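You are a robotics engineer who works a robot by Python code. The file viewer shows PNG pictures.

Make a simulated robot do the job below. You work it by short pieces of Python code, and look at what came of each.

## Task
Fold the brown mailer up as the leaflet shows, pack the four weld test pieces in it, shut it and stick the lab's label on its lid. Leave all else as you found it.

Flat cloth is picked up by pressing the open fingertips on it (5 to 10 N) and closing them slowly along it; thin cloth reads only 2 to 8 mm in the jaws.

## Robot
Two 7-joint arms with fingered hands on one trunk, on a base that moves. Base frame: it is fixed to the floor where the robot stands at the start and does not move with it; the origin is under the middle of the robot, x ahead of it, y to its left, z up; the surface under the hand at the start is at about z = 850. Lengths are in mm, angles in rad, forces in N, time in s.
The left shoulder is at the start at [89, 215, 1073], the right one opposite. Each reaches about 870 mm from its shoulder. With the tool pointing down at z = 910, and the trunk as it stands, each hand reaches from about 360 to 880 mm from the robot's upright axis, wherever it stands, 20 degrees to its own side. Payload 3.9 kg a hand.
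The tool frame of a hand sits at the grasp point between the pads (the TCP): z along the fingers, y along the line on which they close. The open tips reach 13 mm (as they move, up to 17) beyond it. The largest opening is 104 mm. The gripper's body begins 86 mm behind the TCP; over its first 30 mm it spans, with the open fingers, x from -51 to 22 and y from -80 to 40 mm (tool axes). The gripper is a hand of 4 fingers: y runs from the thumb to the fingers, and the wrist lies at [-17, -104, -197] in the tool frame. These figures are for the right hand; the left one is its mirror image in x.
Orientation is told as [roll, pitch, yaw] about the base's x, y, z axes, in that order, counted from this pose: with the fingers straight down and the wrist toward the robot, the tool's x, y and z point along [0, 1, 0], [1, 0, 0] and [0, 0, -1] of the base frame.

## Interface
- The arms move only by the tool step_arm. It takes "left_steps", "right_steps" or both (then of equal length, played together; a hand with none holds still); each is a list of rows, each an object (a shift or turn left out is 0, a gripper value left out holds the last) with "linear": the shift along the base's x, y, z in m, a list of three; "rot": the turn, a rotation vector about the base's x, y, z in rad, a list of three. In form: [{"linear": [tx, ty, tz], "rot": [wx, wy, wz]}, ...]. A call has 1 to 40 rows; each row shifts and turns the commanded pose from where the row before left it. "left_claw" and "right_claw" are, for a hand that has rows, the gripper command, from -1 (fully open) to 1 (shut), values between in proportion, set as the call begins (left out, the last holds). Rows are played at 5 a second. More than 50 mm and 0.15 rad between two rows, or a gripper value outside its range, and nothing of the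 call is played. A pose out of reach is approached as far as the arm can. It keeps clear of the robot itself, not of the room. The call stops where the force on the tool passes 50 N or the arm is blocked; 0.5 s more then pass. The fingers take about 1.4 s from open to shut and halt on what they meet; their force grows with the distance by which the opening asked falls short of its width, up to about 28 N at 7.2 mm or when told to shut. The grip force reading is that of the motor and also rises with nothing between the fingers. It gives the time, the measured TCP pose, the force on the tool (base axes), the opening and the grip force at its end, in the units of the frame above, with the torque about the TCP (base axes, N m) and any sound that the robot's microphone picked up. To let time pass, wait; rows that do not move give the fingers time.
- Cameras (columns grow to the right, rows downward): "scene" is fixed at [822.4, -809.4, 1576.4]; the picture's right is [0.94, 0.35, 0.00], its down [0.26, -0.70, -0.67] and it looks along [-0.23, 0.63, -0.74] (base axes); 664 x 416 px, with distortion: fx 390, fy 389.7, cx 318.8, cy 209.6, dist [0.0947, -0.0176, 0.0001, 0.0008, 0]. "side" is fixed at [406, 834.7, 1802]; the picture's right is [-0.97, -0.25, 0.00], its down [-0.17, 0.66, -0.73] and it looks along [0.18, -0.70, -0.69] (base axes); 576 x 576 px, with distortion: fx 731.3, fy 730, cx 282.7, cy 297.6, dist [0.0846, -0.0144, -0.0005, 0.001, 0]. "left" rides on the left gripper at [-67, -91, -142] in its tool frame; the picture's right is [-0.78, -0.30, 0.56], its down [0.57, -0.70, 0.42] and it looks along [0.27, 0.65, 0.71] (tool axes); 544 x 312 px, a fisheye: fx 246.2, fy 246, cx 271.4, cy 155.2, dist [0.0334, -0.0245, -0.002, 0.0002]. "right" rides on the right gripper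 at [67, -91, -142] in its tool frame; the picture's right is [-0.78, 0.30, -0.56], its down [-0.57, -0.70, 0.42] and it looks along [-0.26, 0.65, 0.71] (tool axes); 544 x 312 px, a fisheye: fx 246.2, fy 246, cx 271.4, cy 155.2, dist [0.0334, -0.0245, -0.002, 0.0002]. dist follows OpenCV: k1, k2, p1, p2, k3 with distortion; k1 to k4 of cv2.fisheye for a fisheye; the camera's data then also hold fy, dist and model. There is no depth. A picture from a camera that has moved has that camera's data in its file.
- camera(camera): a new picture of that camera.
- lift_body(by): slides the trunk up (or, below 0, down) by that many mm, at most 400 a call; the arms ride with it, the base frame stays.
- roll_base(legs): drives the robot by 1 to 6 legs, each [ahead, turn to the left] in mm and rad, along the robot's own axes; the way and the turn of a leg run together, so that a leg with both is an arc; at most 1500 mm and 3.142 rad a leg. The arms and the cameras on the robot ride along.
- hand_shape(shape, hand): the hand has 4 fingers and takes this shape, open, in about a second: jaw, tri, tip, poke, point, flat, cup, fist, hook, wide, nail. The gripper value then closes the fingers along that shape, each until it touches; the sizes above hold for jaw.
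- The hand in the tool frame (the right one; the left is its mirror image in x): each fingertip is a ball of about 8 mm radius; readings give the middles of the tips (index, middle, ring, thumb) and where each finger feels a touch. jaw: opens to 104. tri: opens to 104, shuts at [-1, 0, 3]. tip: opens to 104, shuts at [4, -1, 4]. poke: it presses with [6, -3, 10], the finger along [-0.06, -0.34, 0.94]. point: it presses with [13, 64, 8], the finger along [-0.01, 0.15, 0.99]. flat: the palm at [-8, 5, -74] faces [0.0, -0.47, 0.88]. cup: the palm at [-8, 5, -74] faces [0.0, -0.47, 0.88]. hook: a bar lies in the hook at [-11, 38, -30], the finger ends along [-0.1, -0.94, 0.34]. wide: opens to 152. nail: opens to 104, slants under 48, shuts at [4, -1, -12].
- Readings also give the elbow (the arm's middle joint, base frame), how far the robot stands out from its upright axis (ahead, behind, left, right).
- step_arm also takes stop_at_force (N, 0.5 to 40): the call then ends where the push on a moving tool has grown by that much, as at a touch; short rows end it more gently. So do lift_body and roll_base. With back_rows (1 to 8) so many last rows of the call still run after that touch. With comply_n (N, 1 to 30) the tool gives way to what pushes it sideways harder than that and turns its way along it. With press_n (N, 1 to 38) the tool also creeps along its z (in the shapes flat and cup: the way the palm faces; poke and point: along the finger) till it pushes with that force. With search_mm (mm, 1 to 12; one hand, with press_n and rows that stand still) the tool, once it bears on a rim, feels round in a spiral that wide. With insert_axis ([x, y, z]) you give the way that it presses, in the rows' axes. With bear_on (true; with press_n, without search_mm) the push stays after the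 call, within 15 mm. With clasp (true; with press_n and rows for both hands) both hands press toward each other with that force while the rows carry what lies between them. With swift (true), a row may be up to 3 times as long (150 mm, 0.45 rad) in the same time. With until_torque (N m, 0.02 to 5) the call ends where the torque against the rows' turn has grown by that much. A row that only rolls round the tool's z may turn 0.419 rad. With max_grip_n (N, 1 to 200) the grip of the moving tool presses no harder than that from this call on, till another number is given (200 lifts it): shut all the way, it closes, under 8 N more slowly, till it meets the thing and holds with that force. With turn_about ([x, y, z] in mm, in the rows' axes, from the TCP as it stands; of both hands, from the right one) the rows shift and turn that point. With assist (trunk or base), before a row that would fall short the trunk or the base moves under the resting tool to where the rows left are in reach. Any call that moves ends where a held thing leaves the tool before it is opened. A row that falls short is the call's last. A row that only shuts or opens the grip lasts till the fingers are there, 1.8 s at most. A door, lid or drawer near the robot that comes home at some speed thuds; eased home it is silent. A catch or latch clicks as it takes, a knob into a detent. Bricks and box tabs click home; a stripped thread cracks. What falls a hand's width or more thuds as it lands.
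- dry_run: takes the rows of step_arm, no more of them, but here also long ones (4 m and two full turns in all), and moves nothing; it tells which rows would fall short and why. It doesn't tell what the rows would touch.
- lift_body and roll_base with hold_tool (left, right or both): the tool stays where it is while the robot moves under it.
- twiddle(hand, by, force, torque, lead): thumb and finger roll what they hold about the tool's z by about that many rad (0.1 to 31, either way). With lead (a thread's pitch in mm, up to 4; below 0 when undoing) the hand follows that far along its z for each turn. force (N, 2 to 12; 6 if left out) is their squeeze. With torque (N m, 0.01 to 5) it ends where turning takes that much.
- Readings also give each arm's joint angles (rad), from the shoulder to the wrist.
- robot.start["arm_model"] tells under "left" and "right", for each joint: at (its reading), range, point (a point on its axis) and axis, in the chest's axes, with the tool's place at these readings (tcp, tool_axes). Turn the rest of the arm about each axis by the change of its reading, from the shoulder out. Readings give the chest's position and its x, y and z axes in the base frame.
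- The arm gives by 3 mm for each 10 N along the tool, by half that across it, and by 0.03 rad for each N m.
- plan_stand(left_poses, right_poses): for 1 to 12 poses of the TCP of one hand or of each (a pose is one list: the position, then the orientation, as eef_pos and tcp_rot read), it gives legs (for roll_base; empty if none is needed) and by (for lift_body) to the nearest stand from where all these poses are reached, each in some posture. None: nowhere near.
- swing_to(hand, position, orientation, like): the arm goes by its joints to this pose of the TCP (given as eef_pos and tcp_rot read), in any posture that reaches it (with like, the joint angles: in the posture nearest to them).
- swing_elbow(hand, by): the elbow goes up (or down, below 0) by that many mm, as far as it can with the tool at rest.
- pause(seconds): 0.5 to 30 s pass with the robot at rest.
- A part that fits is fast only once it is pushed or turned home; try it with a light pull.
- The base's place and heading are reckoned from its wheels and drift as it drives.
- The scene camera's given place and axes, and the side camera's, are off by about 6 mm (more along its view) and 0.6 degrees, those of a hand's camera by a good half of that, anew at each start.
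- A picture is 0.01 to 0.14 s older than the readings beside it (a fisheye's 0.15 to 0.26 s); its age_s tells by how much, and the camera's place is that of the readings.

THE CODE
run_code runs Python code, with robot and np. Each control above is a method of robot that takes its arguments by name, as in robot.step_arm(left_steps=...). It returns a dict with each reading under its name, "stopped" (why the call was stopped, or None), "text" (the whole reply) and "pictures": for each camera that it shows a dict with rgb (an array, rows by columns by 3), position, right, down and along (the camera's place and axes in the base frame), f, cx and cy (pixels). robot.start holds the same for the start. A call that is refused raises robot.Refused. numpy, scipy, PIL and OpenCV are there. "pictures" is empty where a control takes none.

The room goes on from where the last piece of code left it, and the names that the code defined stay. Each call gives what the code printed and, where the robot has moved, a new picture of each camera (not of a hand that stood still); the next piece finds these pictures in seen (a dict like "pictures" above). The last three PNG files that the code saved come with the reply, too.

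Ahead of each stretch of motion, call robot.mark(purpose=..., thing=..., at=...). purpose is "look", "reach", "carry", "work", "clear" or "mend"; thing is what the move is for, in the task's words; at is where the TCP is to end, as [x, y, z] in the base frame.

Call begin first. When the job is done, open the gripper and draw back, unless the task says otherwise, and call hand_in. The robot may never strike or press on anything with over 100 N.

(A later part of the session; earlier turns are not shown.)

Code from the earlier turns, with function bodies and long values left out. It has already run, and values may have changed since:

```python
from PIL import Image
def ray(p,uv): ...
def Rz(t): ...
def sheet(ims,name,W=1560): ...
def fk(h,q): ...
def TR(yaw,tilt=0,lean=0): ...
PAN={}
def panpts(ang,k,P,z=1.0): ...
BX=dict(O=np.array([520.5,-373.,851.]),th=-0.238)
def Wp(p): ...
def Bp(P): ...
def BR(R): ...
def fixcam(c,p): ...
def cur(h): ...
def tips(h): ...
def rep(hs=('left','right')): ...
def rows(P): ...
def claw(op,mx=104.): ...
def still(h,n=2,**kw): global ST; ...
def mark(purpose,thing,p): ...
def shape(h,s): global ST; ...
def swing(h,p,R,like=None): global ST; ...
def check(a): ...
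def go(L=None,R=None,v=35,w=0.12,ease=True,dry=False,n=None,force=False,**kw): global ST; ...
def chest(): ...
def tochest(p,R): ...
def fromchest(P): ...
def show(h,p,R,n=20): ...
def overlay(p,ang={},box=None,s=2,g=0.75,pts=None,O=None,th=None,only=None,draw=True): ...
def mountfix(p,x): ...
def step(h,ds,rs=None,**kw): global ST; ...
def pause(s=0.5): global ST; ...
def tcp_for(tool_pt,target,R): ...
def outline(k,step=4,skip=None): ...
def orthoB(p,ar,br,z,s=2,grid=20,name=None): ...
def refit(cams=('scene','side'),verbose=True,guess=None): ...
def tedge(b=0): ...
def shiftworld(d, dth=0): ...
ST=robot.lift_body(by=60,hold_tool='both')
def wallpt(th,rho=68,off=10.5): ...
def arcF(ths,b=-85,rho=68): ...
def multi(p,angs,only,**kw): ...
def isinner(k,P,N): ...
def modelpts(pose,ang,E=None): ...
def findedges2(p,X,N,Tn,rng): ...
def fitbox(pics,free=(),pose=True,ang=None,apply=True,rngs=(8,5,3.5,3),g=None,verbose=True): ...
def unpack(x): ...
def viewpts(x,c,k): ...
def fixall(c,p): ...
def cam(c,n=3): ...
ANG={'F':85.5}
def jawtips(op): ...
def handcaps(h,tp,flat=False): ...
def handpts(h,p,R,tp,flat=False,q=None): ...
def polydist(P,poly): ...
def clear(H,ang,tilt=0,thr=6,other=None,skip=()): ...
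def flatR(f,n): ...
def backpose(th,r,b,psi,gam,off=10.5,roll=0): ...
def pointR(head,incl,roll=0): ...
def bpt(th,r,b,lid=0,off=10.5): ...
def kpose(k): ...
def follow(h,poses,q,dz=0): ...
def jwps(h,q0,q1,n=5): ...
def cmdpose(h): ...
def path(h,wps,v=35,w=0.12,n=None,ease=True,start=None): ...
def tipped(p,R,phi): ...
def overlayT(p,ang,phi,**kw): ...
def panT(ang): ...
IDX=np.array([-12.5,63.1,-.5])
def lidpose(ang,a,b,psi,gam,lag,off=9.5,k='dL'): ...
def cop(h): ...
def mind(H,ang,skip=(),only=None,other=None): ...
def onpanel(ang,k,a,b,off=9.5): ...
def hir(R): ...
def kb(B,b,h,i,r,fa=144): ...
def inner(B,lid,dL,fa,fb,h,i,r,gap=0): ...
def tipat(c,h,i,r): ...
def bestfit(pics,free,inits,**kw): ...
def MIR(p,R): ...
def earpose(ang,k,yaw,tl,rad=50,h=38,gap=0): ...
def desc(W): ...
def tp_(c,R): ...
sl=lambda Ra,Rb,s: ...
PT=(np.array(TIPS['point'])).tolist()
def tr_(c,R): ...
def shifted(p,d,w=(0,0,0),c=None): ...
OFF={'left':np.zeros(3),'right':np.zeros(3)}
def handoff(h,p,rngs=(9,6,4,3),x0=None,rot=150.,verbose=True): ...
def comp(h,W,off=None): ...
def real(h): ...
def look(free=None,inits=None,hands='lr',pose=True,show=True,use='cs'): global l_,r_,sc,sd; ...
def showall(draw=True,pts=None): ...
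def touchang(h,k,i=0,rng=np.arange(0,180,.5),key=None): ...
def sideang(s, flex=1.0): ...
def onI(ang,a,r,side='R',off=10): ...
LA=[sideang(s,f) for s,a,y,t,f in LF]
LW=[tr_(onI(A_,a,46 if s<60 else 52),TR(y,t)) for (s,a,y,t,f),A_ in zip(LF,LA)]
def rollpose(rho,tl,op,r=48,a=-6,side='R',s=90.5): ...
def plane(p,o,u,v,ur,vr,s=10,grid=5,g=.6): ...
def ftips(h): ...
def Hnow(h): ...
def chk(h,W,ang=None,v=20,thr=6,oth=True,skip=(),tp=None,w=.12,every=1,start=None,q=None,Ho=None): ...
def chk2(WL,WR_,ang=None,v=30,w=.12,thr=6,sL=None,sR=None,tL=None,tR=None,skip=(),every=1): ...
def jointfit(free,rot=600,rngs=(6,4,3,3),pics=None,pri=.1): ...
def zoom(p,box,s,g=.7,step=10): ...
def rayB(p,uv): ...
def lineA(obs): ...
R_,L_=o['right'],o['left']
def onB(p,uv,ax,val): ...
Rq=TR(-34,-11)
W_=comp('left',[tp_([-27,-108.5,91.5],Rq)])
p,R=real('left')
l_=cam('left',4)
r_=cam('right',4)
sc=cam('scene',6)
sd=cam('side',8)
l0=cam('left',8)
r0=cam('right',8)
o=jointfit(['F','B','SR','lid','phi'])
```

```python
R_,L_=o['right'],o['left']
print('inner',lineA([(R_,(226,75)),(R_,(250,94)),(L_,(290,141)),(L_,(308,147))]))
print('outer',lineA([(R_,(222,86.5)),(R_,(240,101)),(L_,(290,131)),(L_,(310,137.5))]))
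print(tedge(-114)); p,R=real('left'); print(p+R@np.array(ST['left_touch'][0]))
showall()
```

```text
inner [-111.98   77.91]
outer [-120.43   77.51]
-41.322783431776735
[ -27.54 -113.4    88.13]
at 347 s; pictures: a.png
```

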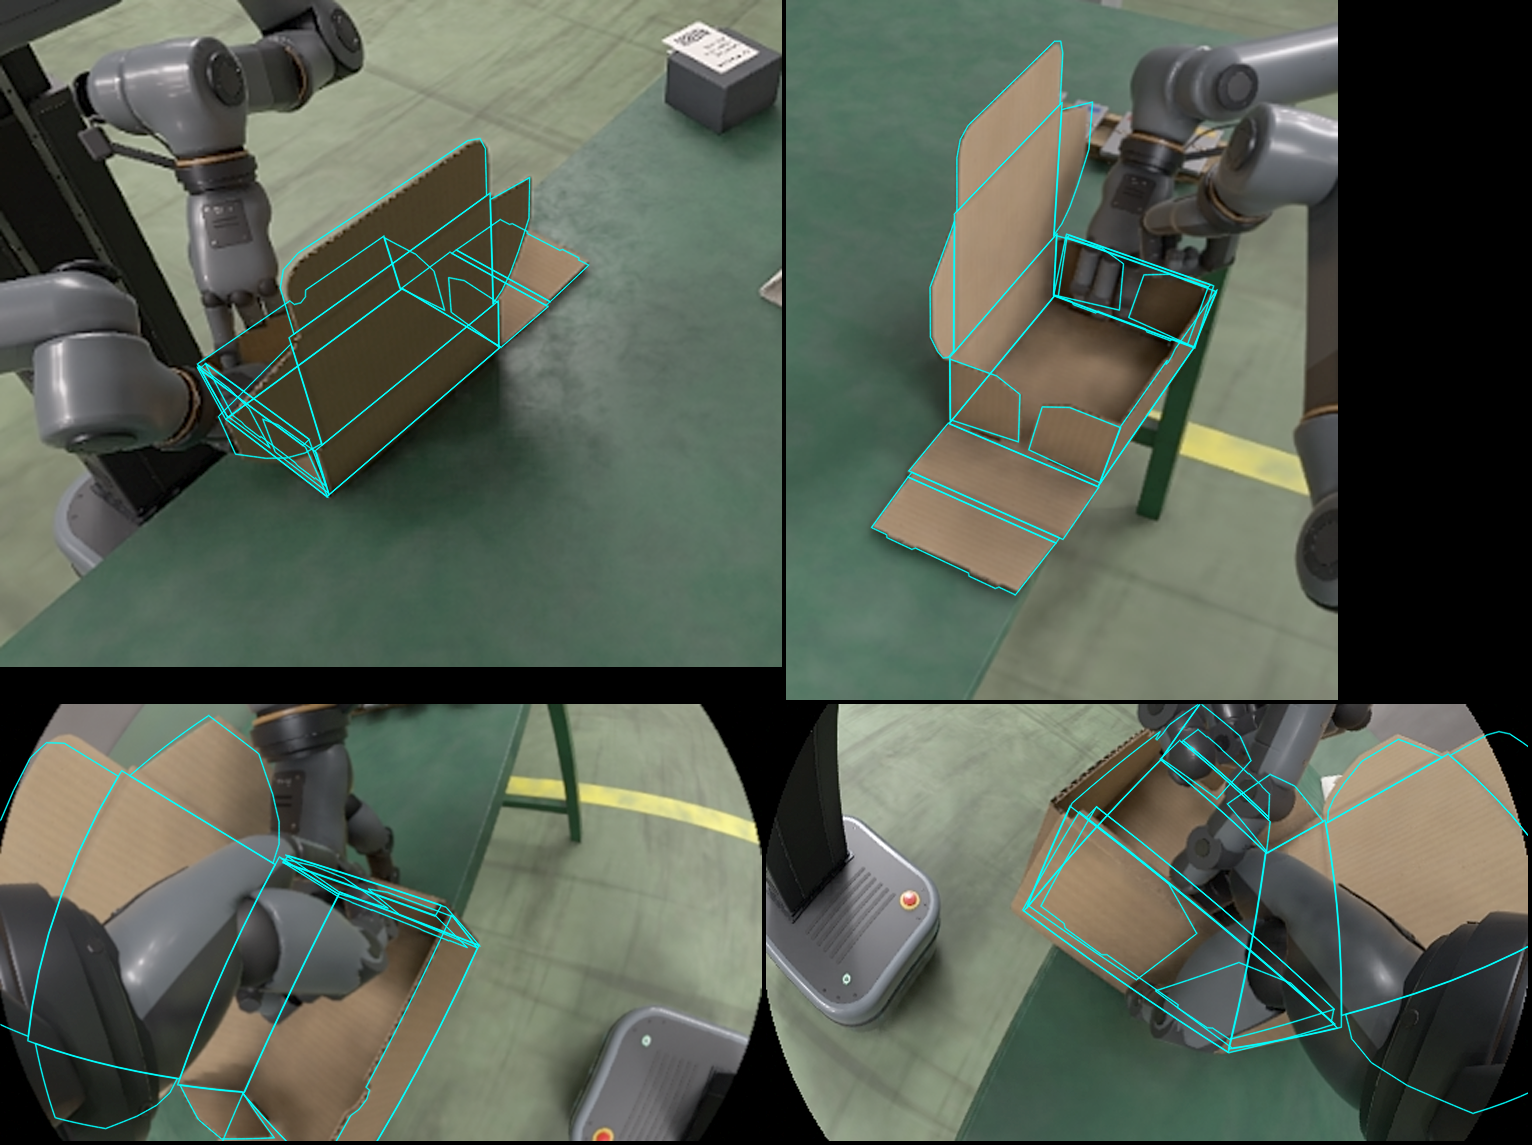

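```python
mark('clear','right side wall of the mailer',cur('right')[0]+[0,4,0])
step('right',[[0,2,0]]*2+[[0,0,0]]*2,right_claw=claw(30))
rep(); print(list(ST.keys()))
sd=cam('side',6); l_=cam('left',4); r_=cam('right',4)
sheet([overlay(r_,ANG,(160,40,380,200),s=3.5,draw=False),overlay(l_,ANG,(200,80,380,220),s=4,draw=False),zoom(sd,(425,215,525,260),14,g=.6)],'a.png',W=1600)
```

```text
t 348.7 stopped: None
left p [-74.97 -69.36  94.2 ] rpy [ -0.57   7.1  -34.02] F [-5.77  1.92 26.  ] open 0.0 grip 0.0 q [0.3, 0.34, -0.91, 2.17, 0.23, -1.57, 0.51] elb [-318.75  243.24  160.5 ]
   tips [[-30.0, -115.9, 86.7], [-68.4, -59.7, 150.7], [-59.7, -43.0, 155.5], [-57.8, -102.9, 115.8]]
right p [   4.7  -123.86   21.7 ] rpy [-0.17  0.11 92.49] F [-0.45 -0.57  0.1 ] open 30.6 grip 0.0 q [0.53, 0.85, -0.82, 1.86, 1.4, -1.08, -0.79] elb [-236.96 -452.61  261.2 ]
   tips [[-5.2, -101.5, 16.7], [15.1, -100.5, 18.4], [34.7, -100.0, 21.4], [6.3, -147.9, 18.6]]
  > left_mean force: [-4.33, 4.08, 26.6]
  > left_still pressing with: 28
  > left_touch: [[-14.2, 71.4, 4.8], -, -, -]
  > right_mean force: [0.21, -0.47, -0.15]
  > right joints allow a turn about the tool's z of: [1.745, -2.443]
  > heard: click, click
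['stopped', 'text', 'clock', 'left_eef_pos', 'left_tcp_rot', 'left_ft_force', 'left_mean force', 'left_still pressing with', 'left_torque', 'left_opening', 'left_grip_force', 'left_shape', 'left_fingertips', 'left_touch', 'left_joint angles', 'left_elbow', 'right_eef_pos', 'right_tcp_rot', 'right_ft_force', 'right_mean force', 'right_torque', 'right_opening', 'right_grip_force', 'right_shape', 'right_fingertips', 'right_joint angles', 'right_elbow', "right joints allow a turn about the tool's z of", 'trunk travel left (down, up)', 'robot x, y, heading', 'stands out', 'chest position', 'chest axes', 'heard', 'pictures']
at 349 s; pictures: scene, right, side, a.png
```

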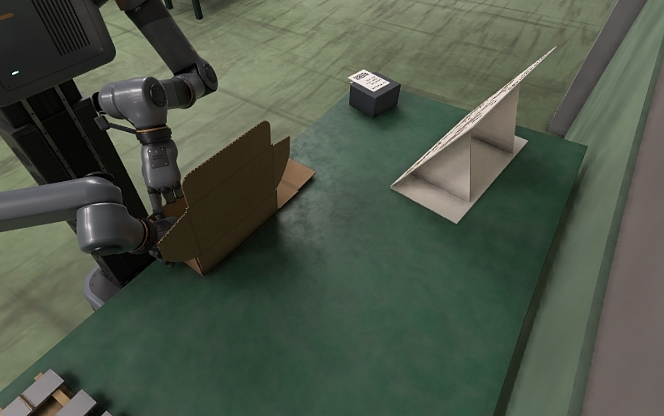

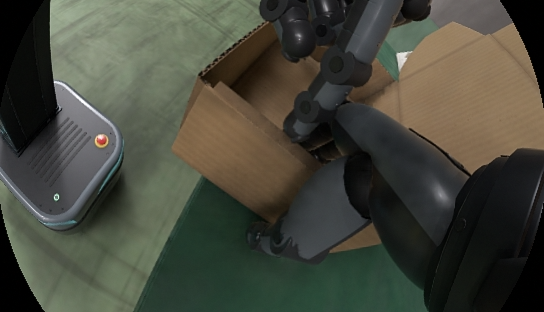

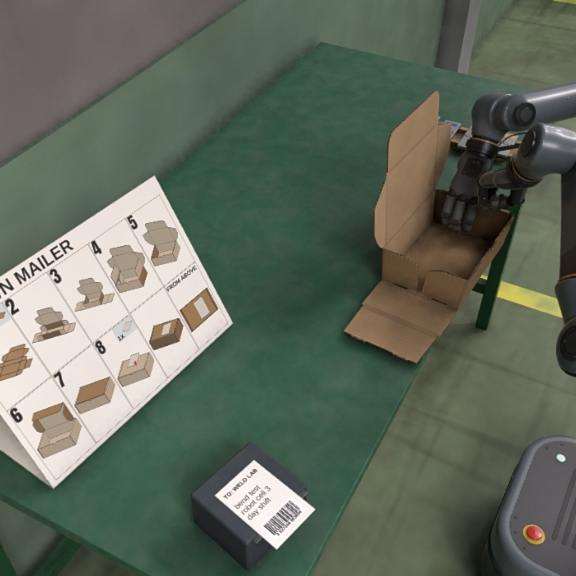

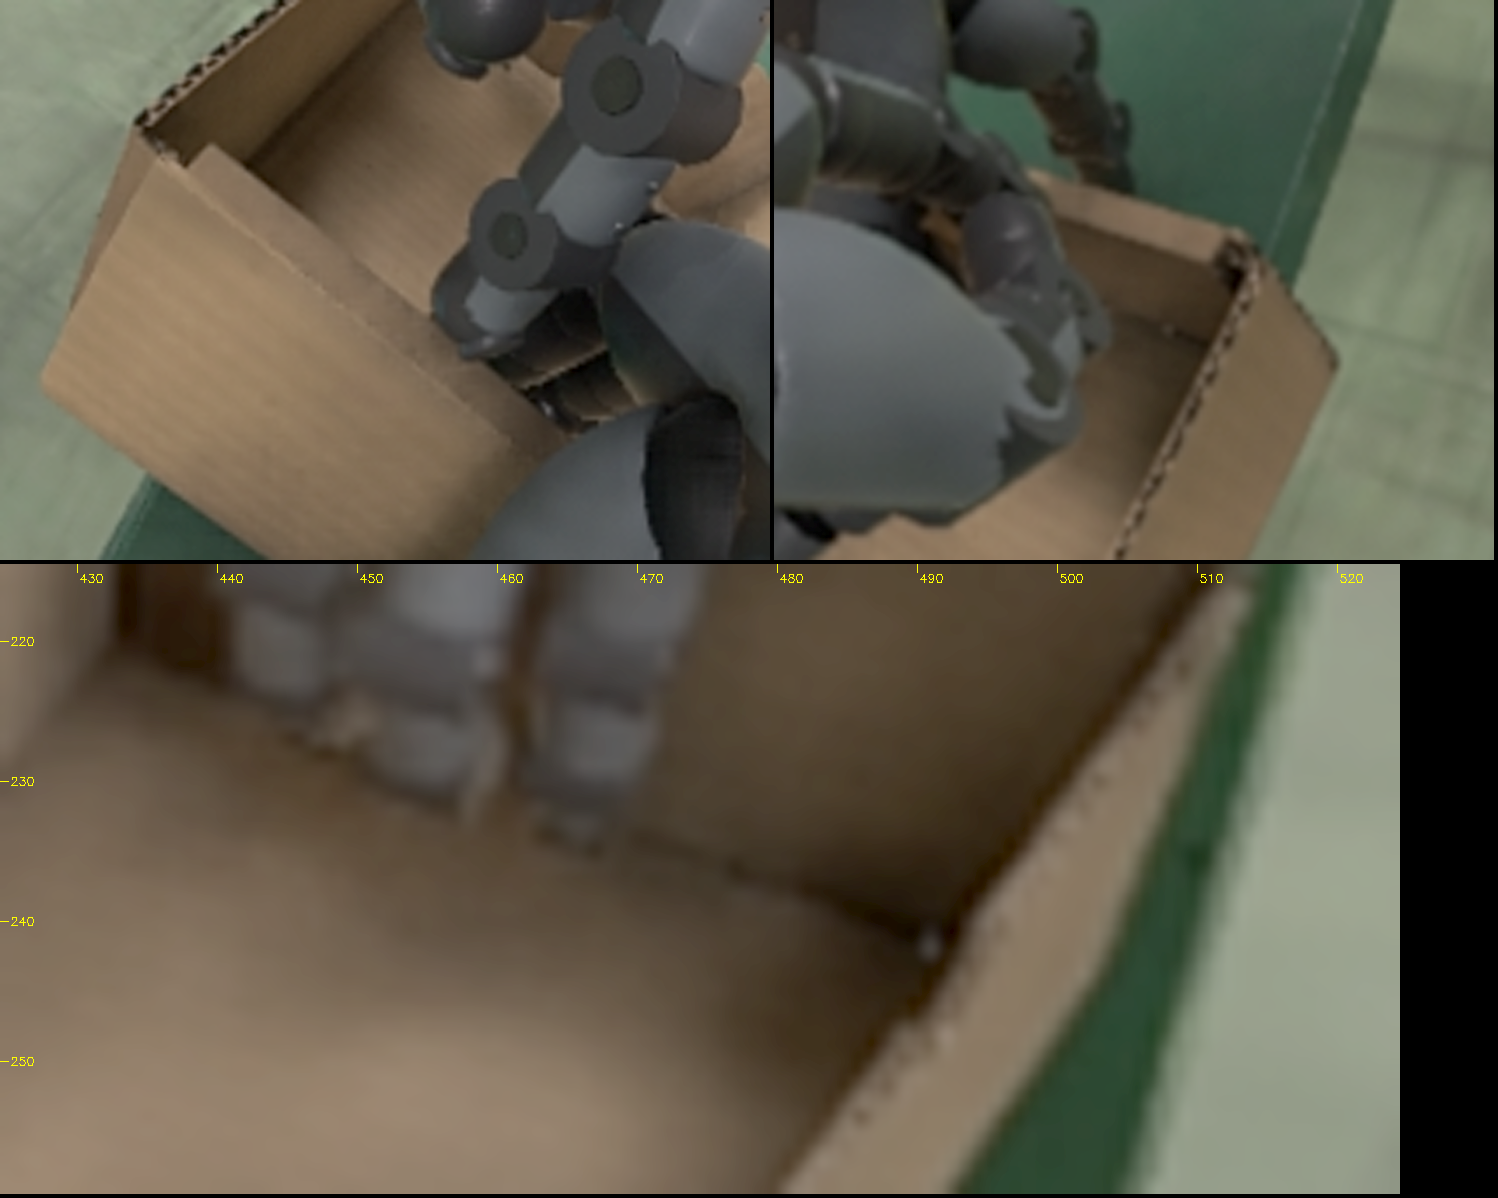

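```python
ANG.update(TR=90,IR=90,SR=90,phi=0,F=85,B=84)
print([round(tedge(b),1) for b in (-120,0,120,200,246)],BX)
Rl=cur('left')[1]
RnL=MIR(np.zeros(3),TR(50,42))[1]; RuL=MIR(np.zeros(3),TR(38,57))[1]
LT=[tp_([-34,-108,112],Rl),tp_([-62,-20,128],TR(-38,8)),tp_([-108,120,110],TR(-46,30)),tp_([-128,215,40],TR(-44,48))]
chk('left',LT,v=35,thr=10,every=2)
go(L=comp('left',LT,[0,3,0]),v=35,dry=True);
```

```text
[-40.8, -50.5, -60.2, -66.7, -70.4] {'O': array([ 387.89, -315.92,  850.2 ]), 'th': np.float64(-0.31321173656582985)}
0 [-78. -65.  99.] e 0.0 [ 0.3   0.34 -0.91  2.19  0.24 -1.58  0.51] {'index/eFR': 5.9, 'index/SR': 4.7, 'index/TR': 2.2, 'index/IR': 2.2}
2 [-80. -60. 119.] e 0.0 [ 0.3   0.35 -0.88  2.25  0.25 -1.61  0.5 ] {}
4 [-96.  -1. 119.] e 0.0 [ 0.04  0.58 -0.78  2.46  0.23 -1.34  0.37] {}
6 [-112.   61.  116.] e 15.1 [-0.46 -0.35 -0.37  2.46  0.15 -1.52 -0.76] {}
8 [-126.  118.  100.] e 20.8 [-0.44 -0.35  0.07  2.46  0.7  -1.59 -1.04] {}
10 [-137.  170.   77.] e 0.0 [-0.46 -0.33  0.36  2.42  1.07 -1.62 -1.23] {}
12 [-145.  215.   41.] e 0.0 [-0.4  -0.26  0.6   2.2   1.37 -1.63 -1.4 ] {}
14 [-149.  248.    0.] e 0.0 [-0.33 -0.17  0.73  1.92  1.56 -1.66 -1.57] {}
15 [-149.  253.   -7.] e 0.0 [-0.31 -0.16  0.75  1.87  1.58 -1.67 -1.6 ] {}
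15 ['left hand would fall short: row 10, 11, 12, 14 (row 10: joint 3, 7 at its end (1 is at the shoulder); short by 19.0 mm and 0.052 rad; another posture of the arm reaches the last pose; with assist the robot looks for a place from which the rows are in reach)']
at 349 s; pictures: scene, side
```

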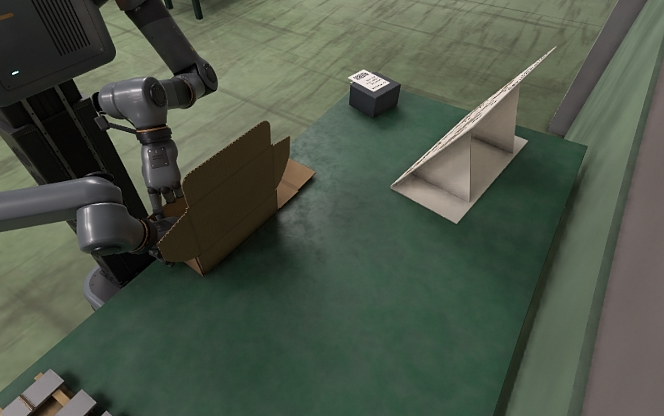

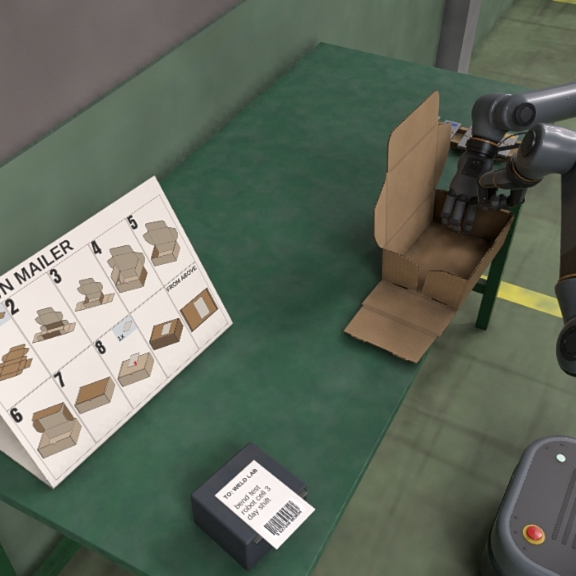

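```python
def movebox(d=(0,0,0),dth=0,about=(0,0,0)):
    c=Wp([about[0],about[1],0]); dw=Rz(BX['th'])@np.array(d,float)
    BX.update(O=c+Rz(np.radians(dth))@(BX['O']-c)+dw,th=BX['th']+np.radians(dth))
OFF['left']=np.array([0,4,0.]); OFF['right']=np.array([6,5,1.])
mark('reach','right side wall of the mailer',cur('right')[0])
Z=Rz(BX['th']); rw=lambda d:{'linear':(Z@np.array(d,float)/1000).tolist()}
ST=robot.step_arm(left_steps=[rw([0,0,5]),rw([-1,1,10]),rw([-2,3,12]),rw([-2,4,8])],right_steps=[rw([0,0,0])]*4,right_claw=1)
rep()
BXk=dict(BX); pR0,RR0=cur('right')
movebox((0,0,0),6,pR0+OFF['right'])
print([round(tedge(b),1) for b in (-120,0,120,200,246)])
LT=[tp_([-18,-30,128],TR(-48,6)),tp_([-20,80,128],TR(-62,24)),tp_([-62,195,104],TR(-58,40)),tp_([-104,232,45],TR(-48,50))]
chk('left',LT,v=35,thr=10,every=2)
go(L=comp('left',LT),R=[(pR0,RR0)],v=35,dry=True);
```

```text
t 351.1 stopped: None
left p [-80. -59. 114.] rpy [  0.23  11.46 -33.51] F [-0.7  -0.12 -0.3 ] open 96.0 grip 0.1 q [0.34, 0.32, -0.88, 2.21, 0.29, -1.72, 0.51] elb [-307.09  234.19  165.8 ]
   tips [[-35.9, -104.6, 101.9], [-70.3, -52.4, 170.5], [-61.5, -35.8, 175.7], [-61.4, -93.5, 132.7]]
right p [   2.34 -123.05   21.3 ] rpy [ 0.17  0.06 92.54] F [-0.22 -0.28  0.7 ] open 4.3 grip 27.8 q [0.52, 0.86, -0.82, 1.87, 1.4, -1.08, -0.78] elb [-241.32 -455.39  261.6 ]
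   tips [[-5.9, -112.3, 17.0], [12.9, -112.0, 18.3], [31.3, -111.1, 22.5], [2.3, -130.5, 19.0]]
  > right_touch: [[7.2, 6.5, 4.4], [-11.6, 6.4, 3.6], [-29.9, 5.1, -1.1], [-1.2, -2.7, 1.0]]
  > left joints allow a turn about the tool's z of: [2.967, -0.698]
  > right joints allow a turn about the tool's z of: [1.571, -2.269]
[-40.9, -38.0, -35.1, -33.2, -32.1]
0 [-73. -46. 114.] e 0.0 [ 0.34  0.32 -0.87  2.22  0.29 -1.72  0.51] {}
2 [-66. -27. 118.] e 0.0 [ 0.27  0.4  -0.82  2.29  0.3  -1.61  0.43] {}
4 [-52.  17. 121.] e 0.0 [ 0.08  0.57 -0.67  2.41  0.39 -1.32  0.23] {}
6 [-42.  72. 116.] e 0.0 [-0.13  0.73 -0.4   2.44  0.73 -1.02 -0.1 ] {}
8 [-36. 132. 103.] e 0.0 [-0.29  0.79 -0.11  2.35  1.3  -0.88 -0.64] {}
10 [-48. 192.  88.] e 0.0 [-0.45  0.69  0.13  2.24  1.66 -0.94 -1.04] {}
12 [-75. 240.  65.] e 0.0 [-0.54  0.55  0.29  2.1   1.92 -1.09 -1.36] {}
14 [-105.  265.   23.] e 0.0 [-0.61  0.39  0.35  1.95  2.05 -1.17 -1.62] {}
16 [-122.  270.   -4.] e 0.0 [-0.62  0.31  0.37  1.85  2.1  -1.22 -1.75] {}
16 ['every row is in reach']
at 351 s; pictures: scene, right, left, side
```

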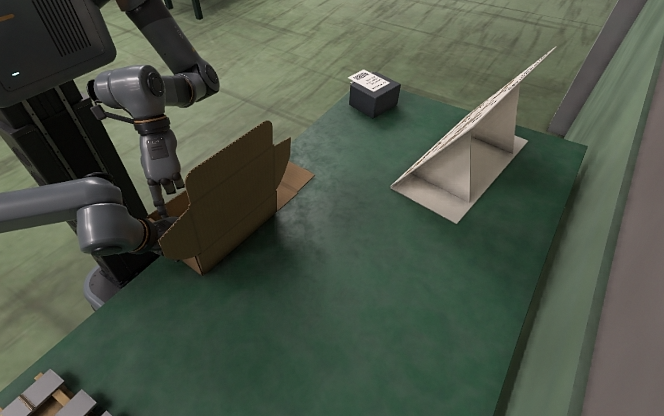

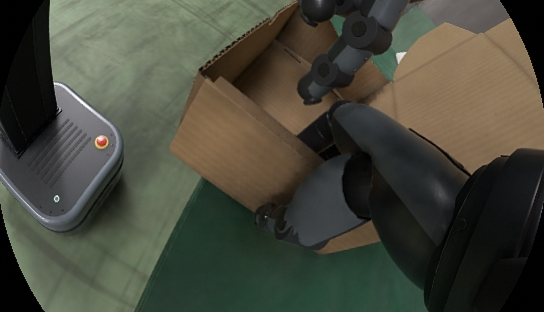

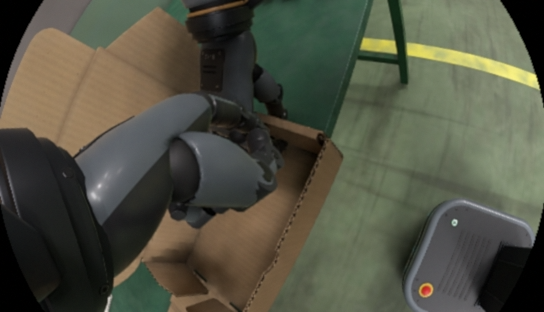

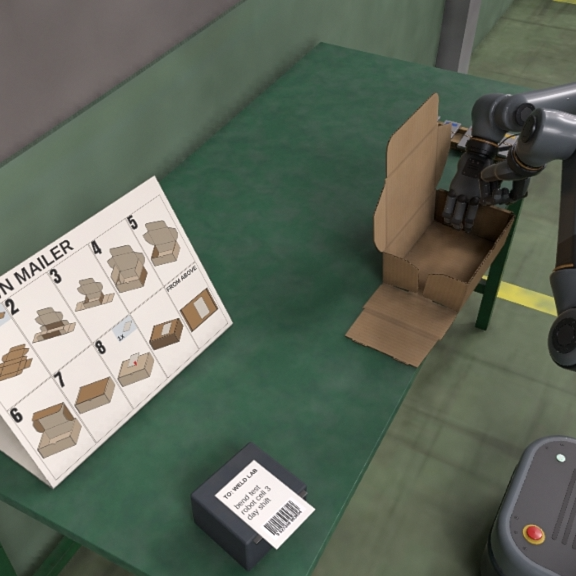

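```python
W_=comp('left',LT); mark('carry','mailer (turned so that its left panel overhangs)',pR0)
go(L=W_,R=[(pR0,RR0)],v=35)
rep()
def J(free,hands='lr',rngs=(7,5,3,3),show=True,**kw):
    global sc,sd,l0,r0,l_,r_
    sc=cam('scene',4); sd=cam('side',4); l0=cam('left',3); r0=cam('right',3)
    P=dict(sc=sc,sd=sd)
    if 'l' in hands: P['left']=l0
    if 'r' in hands: P['right']=r0
    o=jointfit(free,pics=P,rngs=rngs,**kw); l_=o.get('left',l0); r_=o.get('right',r0)
    if show: showall()
J(['F','B','lid','dL'])
print([round(tedge(b),1) for b in (-120,0,120,200,246)])
```

```text
t 355.1 stopped: None
left p [-121.35  265.71   -3.  ] rpy [  0.11 -50.02 -48.1 ] F [-0.8  -0.07 -1.2 ] open 96.0 grip 0.1 q [-0.64, 0.4, 0.3, 1.84, 2.19, -1.14, -1.8] elb [-550.85  332.35  206.  ]
   tips [[-104.7, 226.7, 45.7], [-144.9, 308.4, 27.8], [-134.6, 324.9, 28.7], [-135.1, 253.4, 36.3]]
right p [   2.71 -124.56   21.6 ] rpy [-0.11  0.   92.39] F [-0.35  1.15  0.1 ] open 4.0 grip 28.5 q [0.55, 0.84, -0.82, 1.83, 1.46, -1.13, -0.9] elb [-265.38 -426.08  266.6 ]
   tips [[-5.4, -113.8, 17.3], [13.4, -113.5, 18.6], [31.7, -112.7, 23.0], [2.6, -132.0, 19.3]]
  > right_touch: [[8.2, 6.8, 3.9], [-11.1, 5.3, 3.4], [-30.0, 4.5, -0.5], [0.1, -3.2, 1.4]]
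  > left joints allow a turn about the tool's z of: [2.269, -1.92]
  > right joints allow a turn about the tool's z of: [2.967, -2.618]
pose [-0.97 -1.02] -0.73 {'F': 84.6, 'B': 83.1, 'lid': 1.4, 'dL': 10.3} L [-4.74  8.    1.04] [-0.07  0.    0.01] R [6.77 5.51 1.23] [ 0.1  -0.02 -0.04] {'sc': 94, 'sd': 389, 'left': 190, 'right': 168}
[-38.4, -37.0, -35.7, -34.8, -34.2]
at 355 s; pictures: scene, right, left, side, a.png
```

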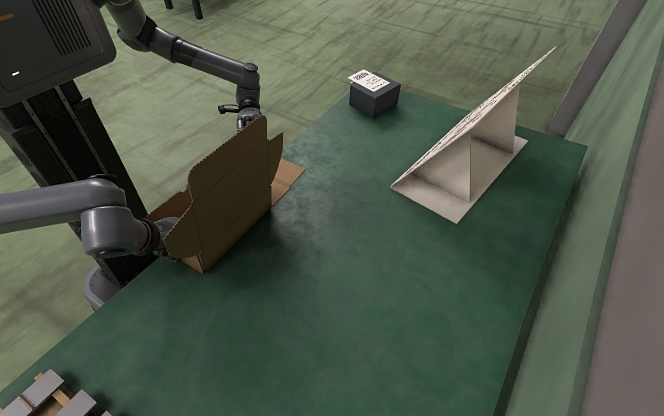

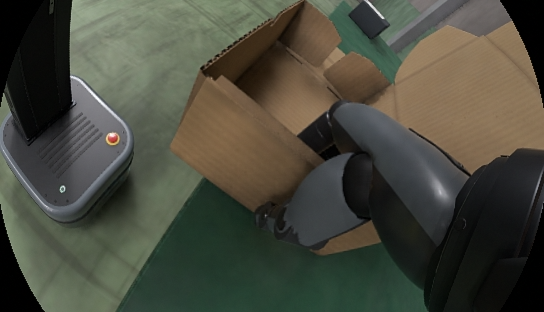

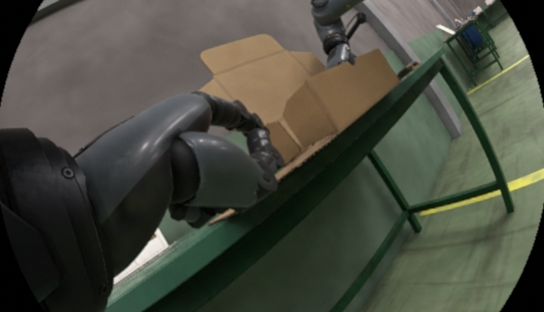

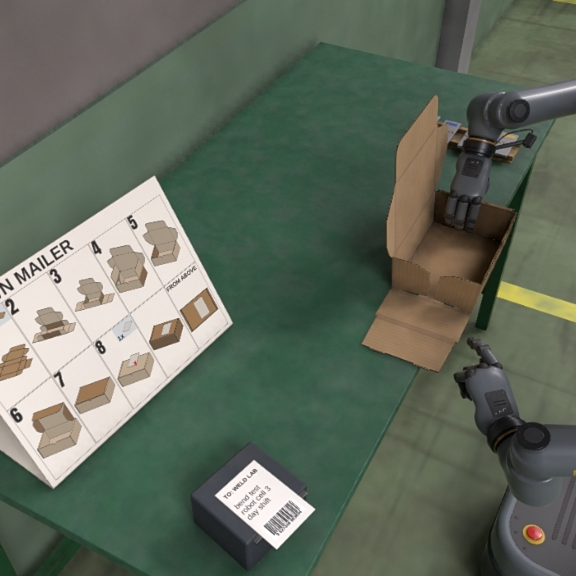

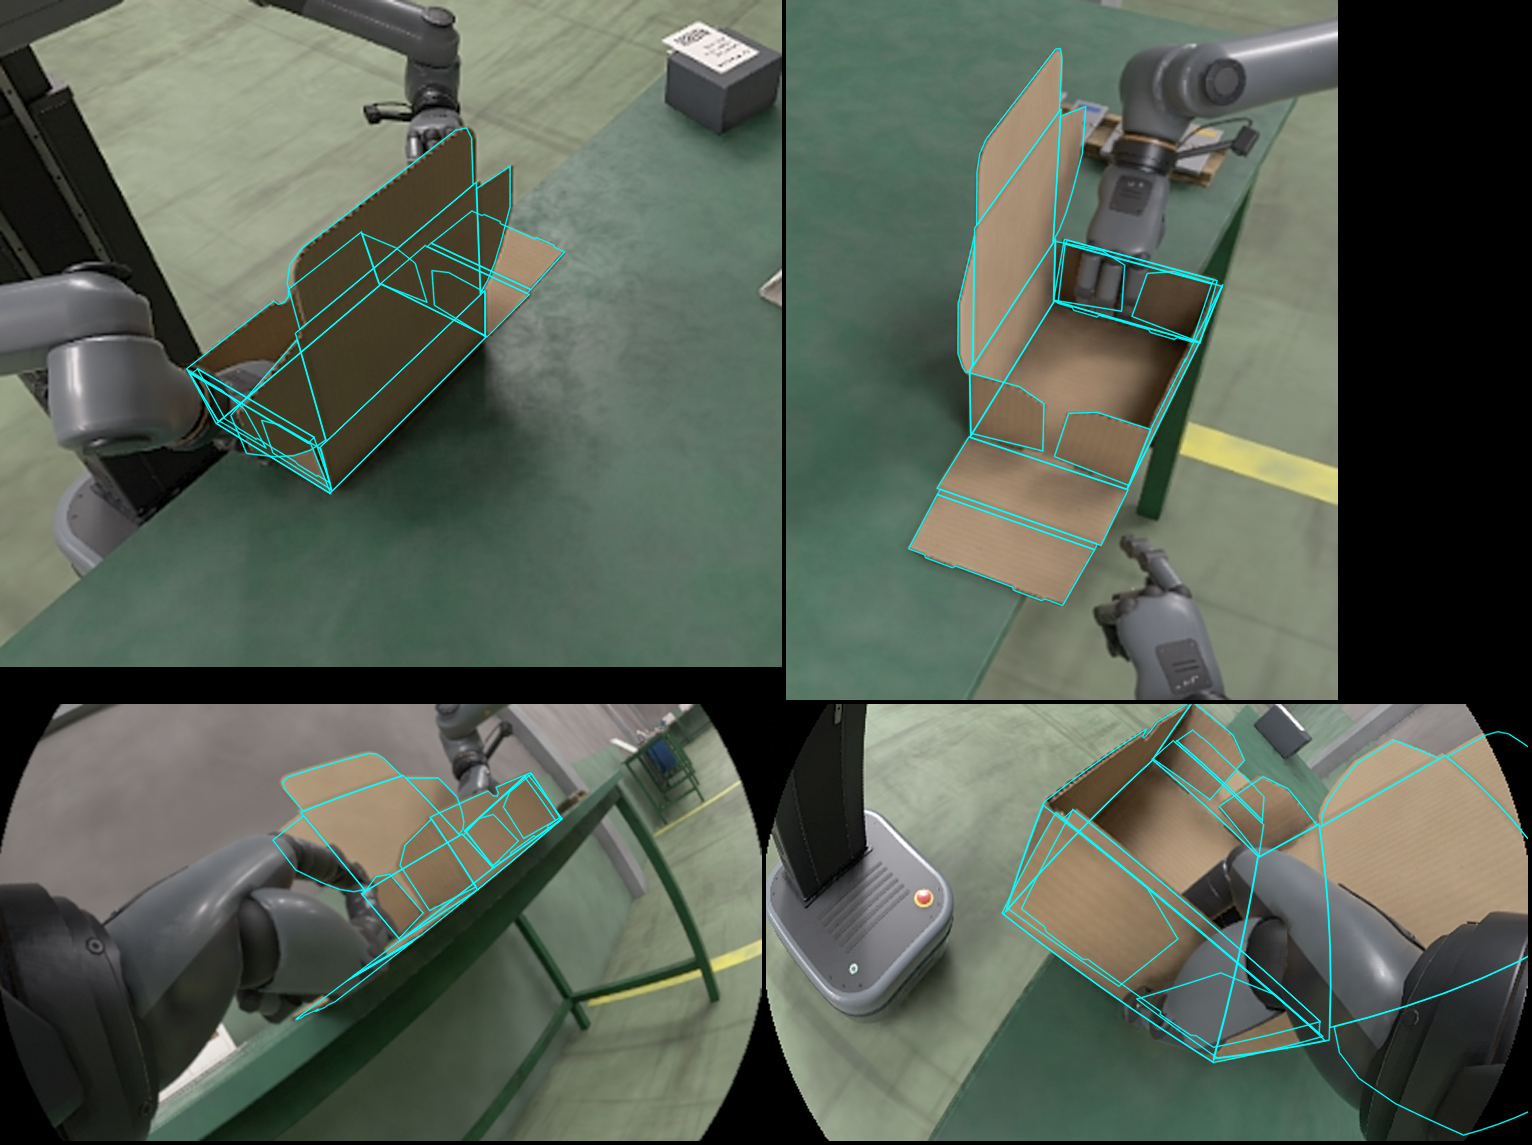

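```python
RhR=TR(72,-8); Rr=cur('right')[1]
RU=[(np.array([8,-117,60.]),Rr),(np.array([6,-112,104.]),TR(86,-2))]
chk('right',RU,v=30,tp=jawtips(36),thr=4)
RD=[tr_([3,-18,95],TR(76,-6)),tr_([5,-10,50],RhR),tr_([5,-10,13],RhR)]
qR=chk('right',RD,v=25,tp=PT,start=RU[-1],thr=8)
HR=handpts('right',*RD[-1],PT,q=fromchest(fk('right',qR)[2]))
RuL=TR(-38,57)
LD=[tp_([-104,242,-5],RuL),tp_([-86,246,-22],RuL)]
q=chk('left',LD,v=20,Ho=HR)
LAL=[{k[0]+'L':v for k,v in A_.items()} for A_ in LA]
LWL=[tp_([-56,246,-19],RuL),tp_([-54,249,5],RuL)]+[MIR(*w) for w in LW]
for (p,R),A_ in zip(LWL,[{},{}]+LAL):
    q,e,pts=follow('left',[(p,R)],q)[0]
    print((p+R@IDX).round(0),q.round(2),round(e,1),clear(handpts('left',p,R,PT,q=pts),{**ANG,**A_},thr=8,other=HR))
# sweep of the left panels against the lid and its flap
for A_ in LAL:
    P=np.array(PAN['IL'][3]); X=panpts({**ANG,**A_},'IL',np.linspace((74,205.5),(70.5,280),12)); print(clear((X,np.ones(len(X)),np.array(['edge']*len(X))),{**ANG,**A_},thr=12,skip=(('edge','IL'),('edge','TL'),('edge','SL'))))
go(L=comp('left',LD+LWL),dry=True);
```

```text
0 [  12. -118.   23.] e 0.0 [ 0.57  0.82 -0.82  1.81  1.46 -1.13 -0.9 ] {}
1 [  11. -118.   31.] e 0.0 [ 0.57  0.83 -0.82  1.83  1.47 -1.14 -0.89] {}
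2 [   9. -117.   50.] e 0.0 [ 0.58  0.86 -0.8   1.87  1.48 -1.16 -0.85] {}
3 [   7. -116.   77.] e 0.0 [ 0.59  0.89 -0.77  1.95  1.46 -1.18 -0.74] {}
4 [   6. -113.   96.] e 0.0 [ 0.6   0.91 -0.76  2.    1.44 -1.19 -0.64] {}
5 [   6. -112.  104.] e 0.0 [ 0.61  0.92 -0.75  2.02  1.42 -1.19 -0.59] {}
0 [   6. -112.  104.] e 0.0 [ 0.61  0.91 -0.75  2.02  1.42 -1.19 -0.59] {}
1 [   5. -105.  104.] e 0.0 [ 0.61  0.9  -0.76  2.03  1.38 -1.19 -0.53] {}
2 [  2. -91. 103.] e 0.0 [ 0.62  0.87 -0.8   2.06  1.28 -1.19 -0.39] {}
3 [ -1. -79.  97.] e 0.0 [ 0.63  0.84 -0.84  2.07  1.16 -1.2  -0.25] {}
4 [ -2. -74.  71.] e 0.0 [ 0.61  0.8  -0.89  2.04  1.08 -1.17 -0.21] {}
5 [ -2. -73.  45.] e 0.0 [ 0.58  0.78 -0.93  1.99  1.03 -1.14 -0.21] {}
6 [ -2. -73.  28.] e 0.0 [ 0.57  0.76 -0.95  1.96  1.01 -1.11 -0.22] {}
7 [ -2. -73.  21.] e 0.0 [ 0.56  0.76 -0.95  1.95  1.   -1.1  -0.23] {'index/table': 4.0, 'index/base': 2.0}
0 [-128.  273.   -2.] e 0.0 [-0.65  0.41  0.32  1.83  2.2  -1.16 -1.8 ] {}
1 [-128.  273.   -9.] e 0.0 [-0.64  0.39  0.32  1.8   2.21 -1.16 -1.83] {}
2 [-128.  273.  -25.] e 0.0 [-0.62  0.34  0.32  1.74  2.22 -1.18 -1.89] {}
3 [-126.  273.  -45.] e 0.0 [-0.58  0.28  0.33  1.63  2.25 -1.21 -1.98] {}
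4 [-121.  273.  -62.] e 0.0 [-0.54  0.25  0.35  1.54  2.26 -1.24 -2.04] {}
5 [-110.  275.  -72.] e 0.0 [-0.49  0.25  0.35  1.47  2.26 -1.25 -2.06] {}
6 [-105.  277.  -75.] e 0.0 [-0.47  0.25  0.35  1.45  2.25 -1.25 -2.06] {}
[-56. 246. -19.] [-0.4   0.27  0.34  1.42  2.24 -1.21 -2.03] 0.0 {}
[-54. 249.   5.] [-0.45  0.28  0.34  1.53  2.24 -1.17 -1.97] 0.0 {'middle1/IL': 6.8, 'index/IL': -6.0}
[-57. 250.  29.] [-0.48  0.32  0.34  1.61  2.25 -1.17 -1.91] 0.0 {'index/IL': 1.0}
[-52. 234.  67.] [-0.48  0.42  0.31  1.73  2.23 -1.16 -1.77] 0.0 {'index/IL': 1.0}
[-34. 205. 102.] [-0.3   0.61  0.23  1.73  2.18 -1.27 -1.58] 0.0 {'index/IL': 1.0}
[-20. 165. 131.] [-0.06  0.71  0.1   1.67  2.13 -1.42 -1.46] 0.0 {'index/IL': 1.0}
[-14. 125. 139.] [ 0.08  0.71 -0.01  1.66  2.08 -1.46 -1.41] 0.0 {'index/IL': 1.0}
[-14.  92. 133.] [ 0.09  0.69 -0.07  1.73  2.01 -1.39 -1.36] 0.0 {'index/IL': 1.0}
{}
{}
{}
{'edge/dL': 6.6}
{'edge/dL': 7.3}
{'edge/lid': 11.7, 'edge/eBL': 7.8, 'edge/dL': 9.1}
17 ['every row is in reach']
at 355 s; pictures: scene, side
```

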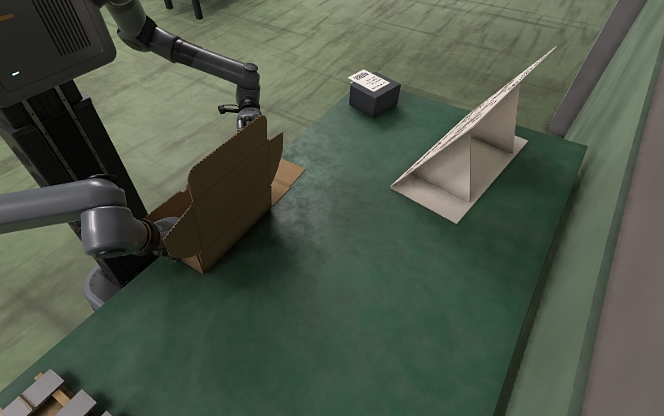

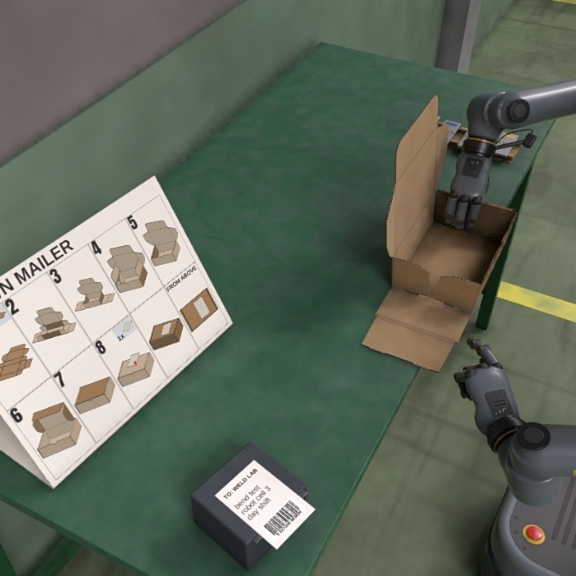

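```python
W_=comp('right',RU); mark('clear','right side wall of the mailer',W_[-1][0])
still('right',1,right_claw=claw(36))
go(R=W_,v=30)
W_=comp('right',RD); mark('reach','base of the mailer (to hold it)',W_[-1][0])
shape('right','point')
go(R=W_,L=comp('left',LD),v=22)
still('right',4,press_n=18,bear_on=True)
rep()
J(['F','B','lid'],hands='r',show=False)
t=real('left')[0]+real('left')[1]@IDX; print(t,tedge(246)); showall(pts=[t])
```

```text
t 363.6 stopped: None
left p [-99.5  267.15 -76.8 ] rpy [ -0.46 -56.84 -37.69] F [-0.7   0.36 -0.2 ] open 96.0 grip 0.2 q [-0.46, 0.25, 0.33, 1.45, 2.25, -1.23, -2.06] elb [-503.33  293.08  166.1 ]
   tips [[-81.0, 235.5, -23.6], [-132.6, 307.3, -51.9], [-125.4, 325.4, -51.7], [-114.5, 255.7, -37.7]]
right p [ -8.34 -78.07  16.5 ] rpy [ 0.11  6.13 72.38] F [-2.47 -5.89 15.6 ] open 0.0 grip 0.1 q [0.54, 0.78, -0.95, 1.96, 1.02, -1.05, -0.26] elb [-260.65 -412.36  245.7 ]
   tips [[-1.8, -15.3, 9.0], [1.4, -82.4, 72.4], [19.3, -90.4, 77.5], [-15.1, -41.5, 39.4]]
  > left_mean force: [0.03, 0.24, -0.03]
  > right_mean force: [-1.93, -3.17, 11.99]
  > right_still pressing with: 18
  > right_touch: [[16.0, 67.9, 5.8], -, -, -]
  > right joints allow a turn about the tool's z of: [2.269, -3.142]
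pose [-0.47 -1.3 ] -0.07 {'F': 85.5, 'B': 82.9, 'lid': 1.6} L [-0. -0. -0.] [-0.  0.  0.] R [6.81 2.47 1.08] [-0.09 -0.01 -0.02] {'sc': 93, 'sd': 391, 'right': 216}
[-84.76 245.67 -22.61] -34.058251185867746
at 364 s; pictures: scene, right, left, side, a.png
```

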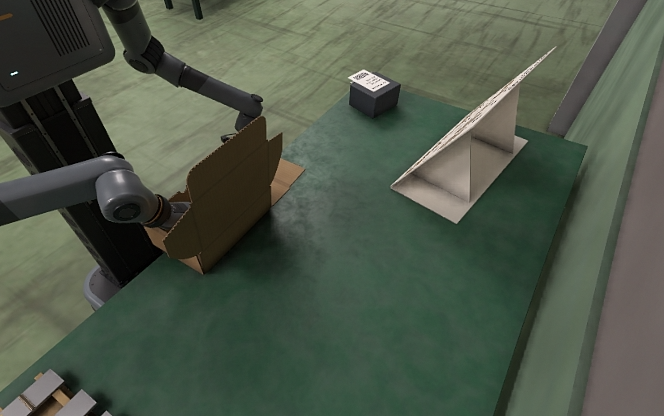

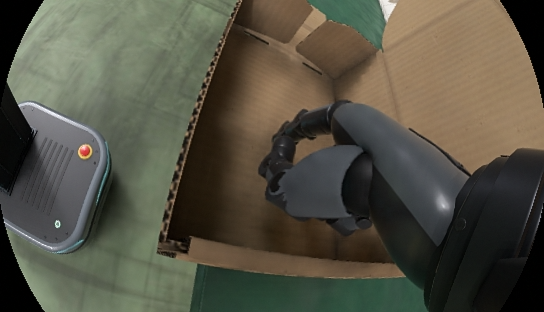

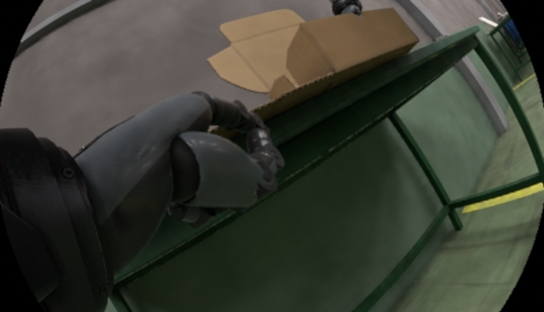

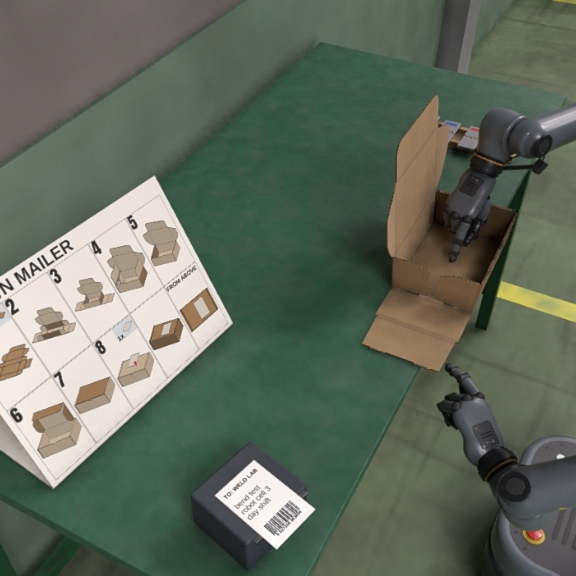

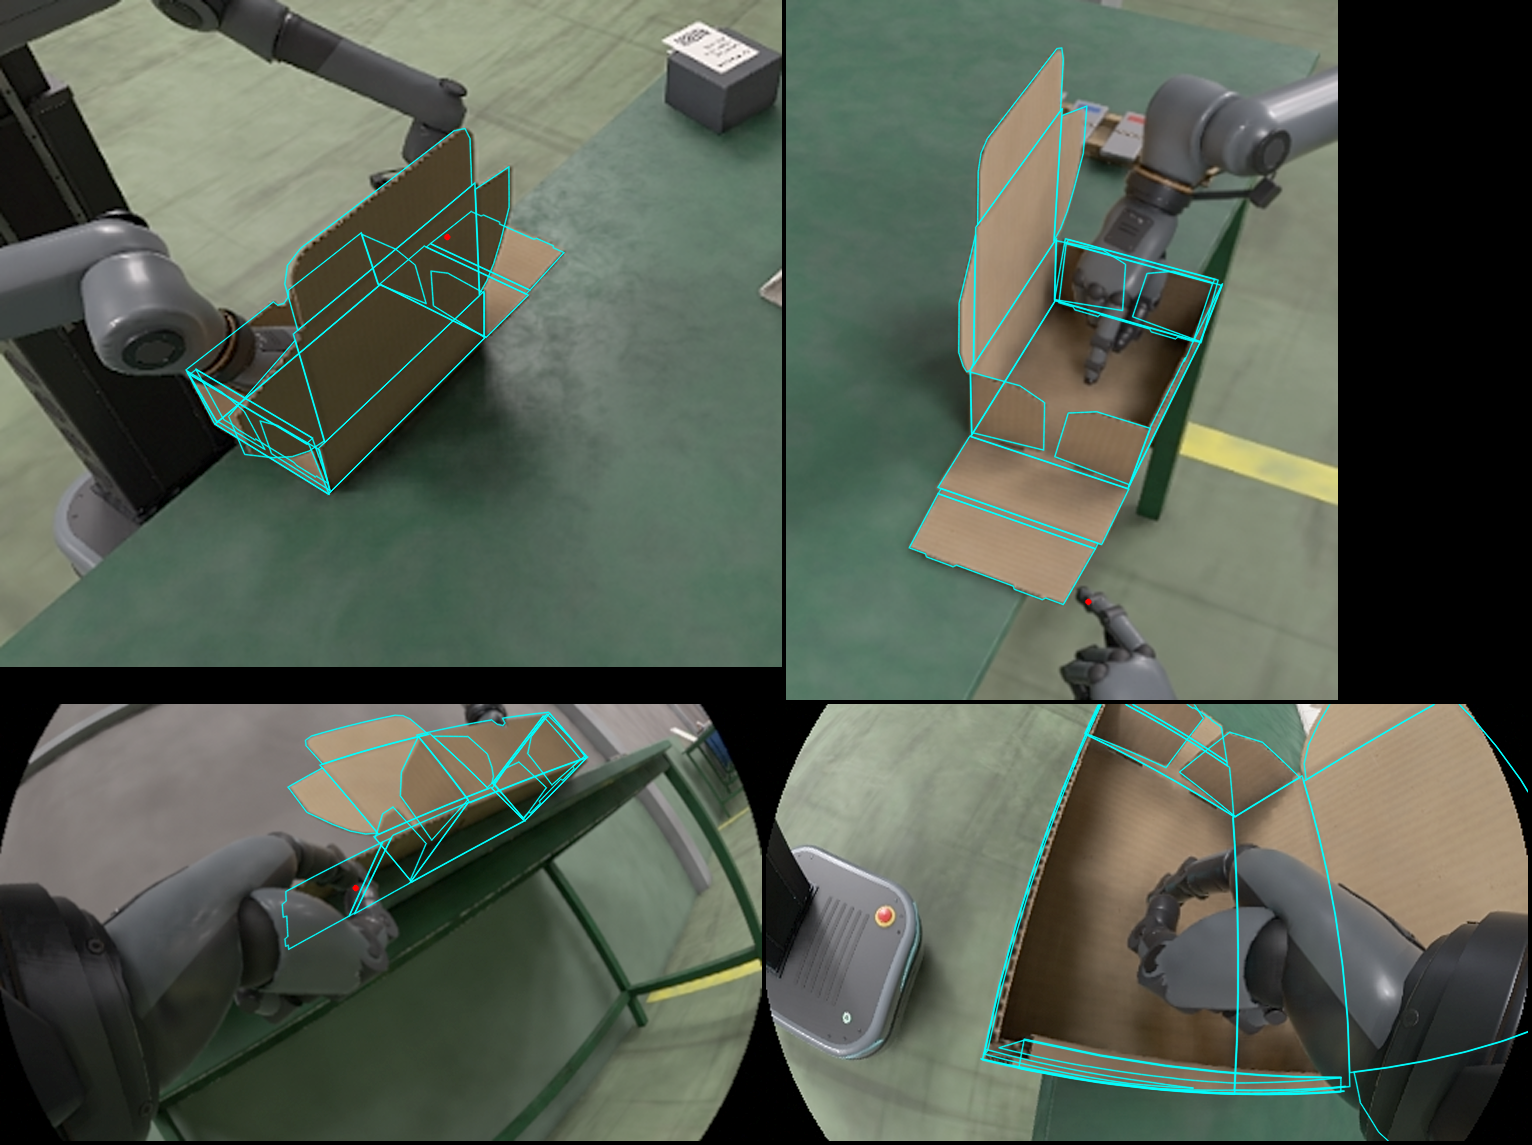

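```python
W_=[(p-(np.array([-4,7,1])+(np.array([1,-2,-1]))*i/(len(LWL)-1)),R) for i,(p,R) in enumerate(LWL)]
mark('work','left side wall of the mailer',W_[-1][0]); go(L=W_,v=16,w=.1)
rep()
ANG.update(SL=90,TL=20,IL=17)
J(['F','B','SL','IL','dL'])
touchang('left','IL',rng=np.arange(0,60,.5))
Image.fromarray(zoom(r_,(200,0,420,110),6,g=.6)).save('b.png')
```

```text
t 368.9 stopped: None
left p [ -0.5  138.63  93.2 ] rpy [  0.23 -40.51 -90.22] F [0.46 2.05 0.7 ] open 96.0 grip 0.0 q [0.1, 0.7, -0.09, 1.72, 2.04, -1.37, -1.37] elb [-330.01  395.29  205.5 ]
   tips [[-13.8, 91.6, 133.5], [10.5, 180.4, 131.5], [29.2, 185.5, 133.3], [-19.0, 132.2, 131.9]]
right p [ -5.53 -70.42  14.5 ] rpy [ 0.11  5.21 72.15] F [ 2.11  4.27 16.8 ] open 0.0 grip 0.0 q [0.53, 0.77, -0.95, 1.95, 1.01, -1.03, -0.26] elb [-256.72 -410.07  247.  ]
   tips [[1.3, -5.9, 8.9], [3.9, -75.6, 70.4], [21.8, -83.8, 75.4], [-12.3, -34.1, 37.9]]
  > left_touch: [[-16.2, 68.0, 5.8], -, -, -]
  > right_still pressing with: 18
  > right_touch: [[15.2, 68.7, 5.5], -, -, -]
  > left joints allow a turn about the tool's z of: [2.094, -3.665]
pose [1.95 5.41] -0.08 {'F': 84.6, 'B': 83.2, 'SL': 92.7, 'IL': 18.5, 'dL': 9.7} L [-0.86 -0.26 -1.2 ] [0.01 0.   0.07] R [ 7.17  7.94 -0.95] [-0.01  0.    0.  ] {'sc': 64, 'sd': 258, 'left': 157, 'right': 121}
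touch [-19.82  77.49 131.71] IL 16.5 [-19.82 263.09  -0.13]
at 369 s; pictures: scene, right, left, side, a.png, b.png
```

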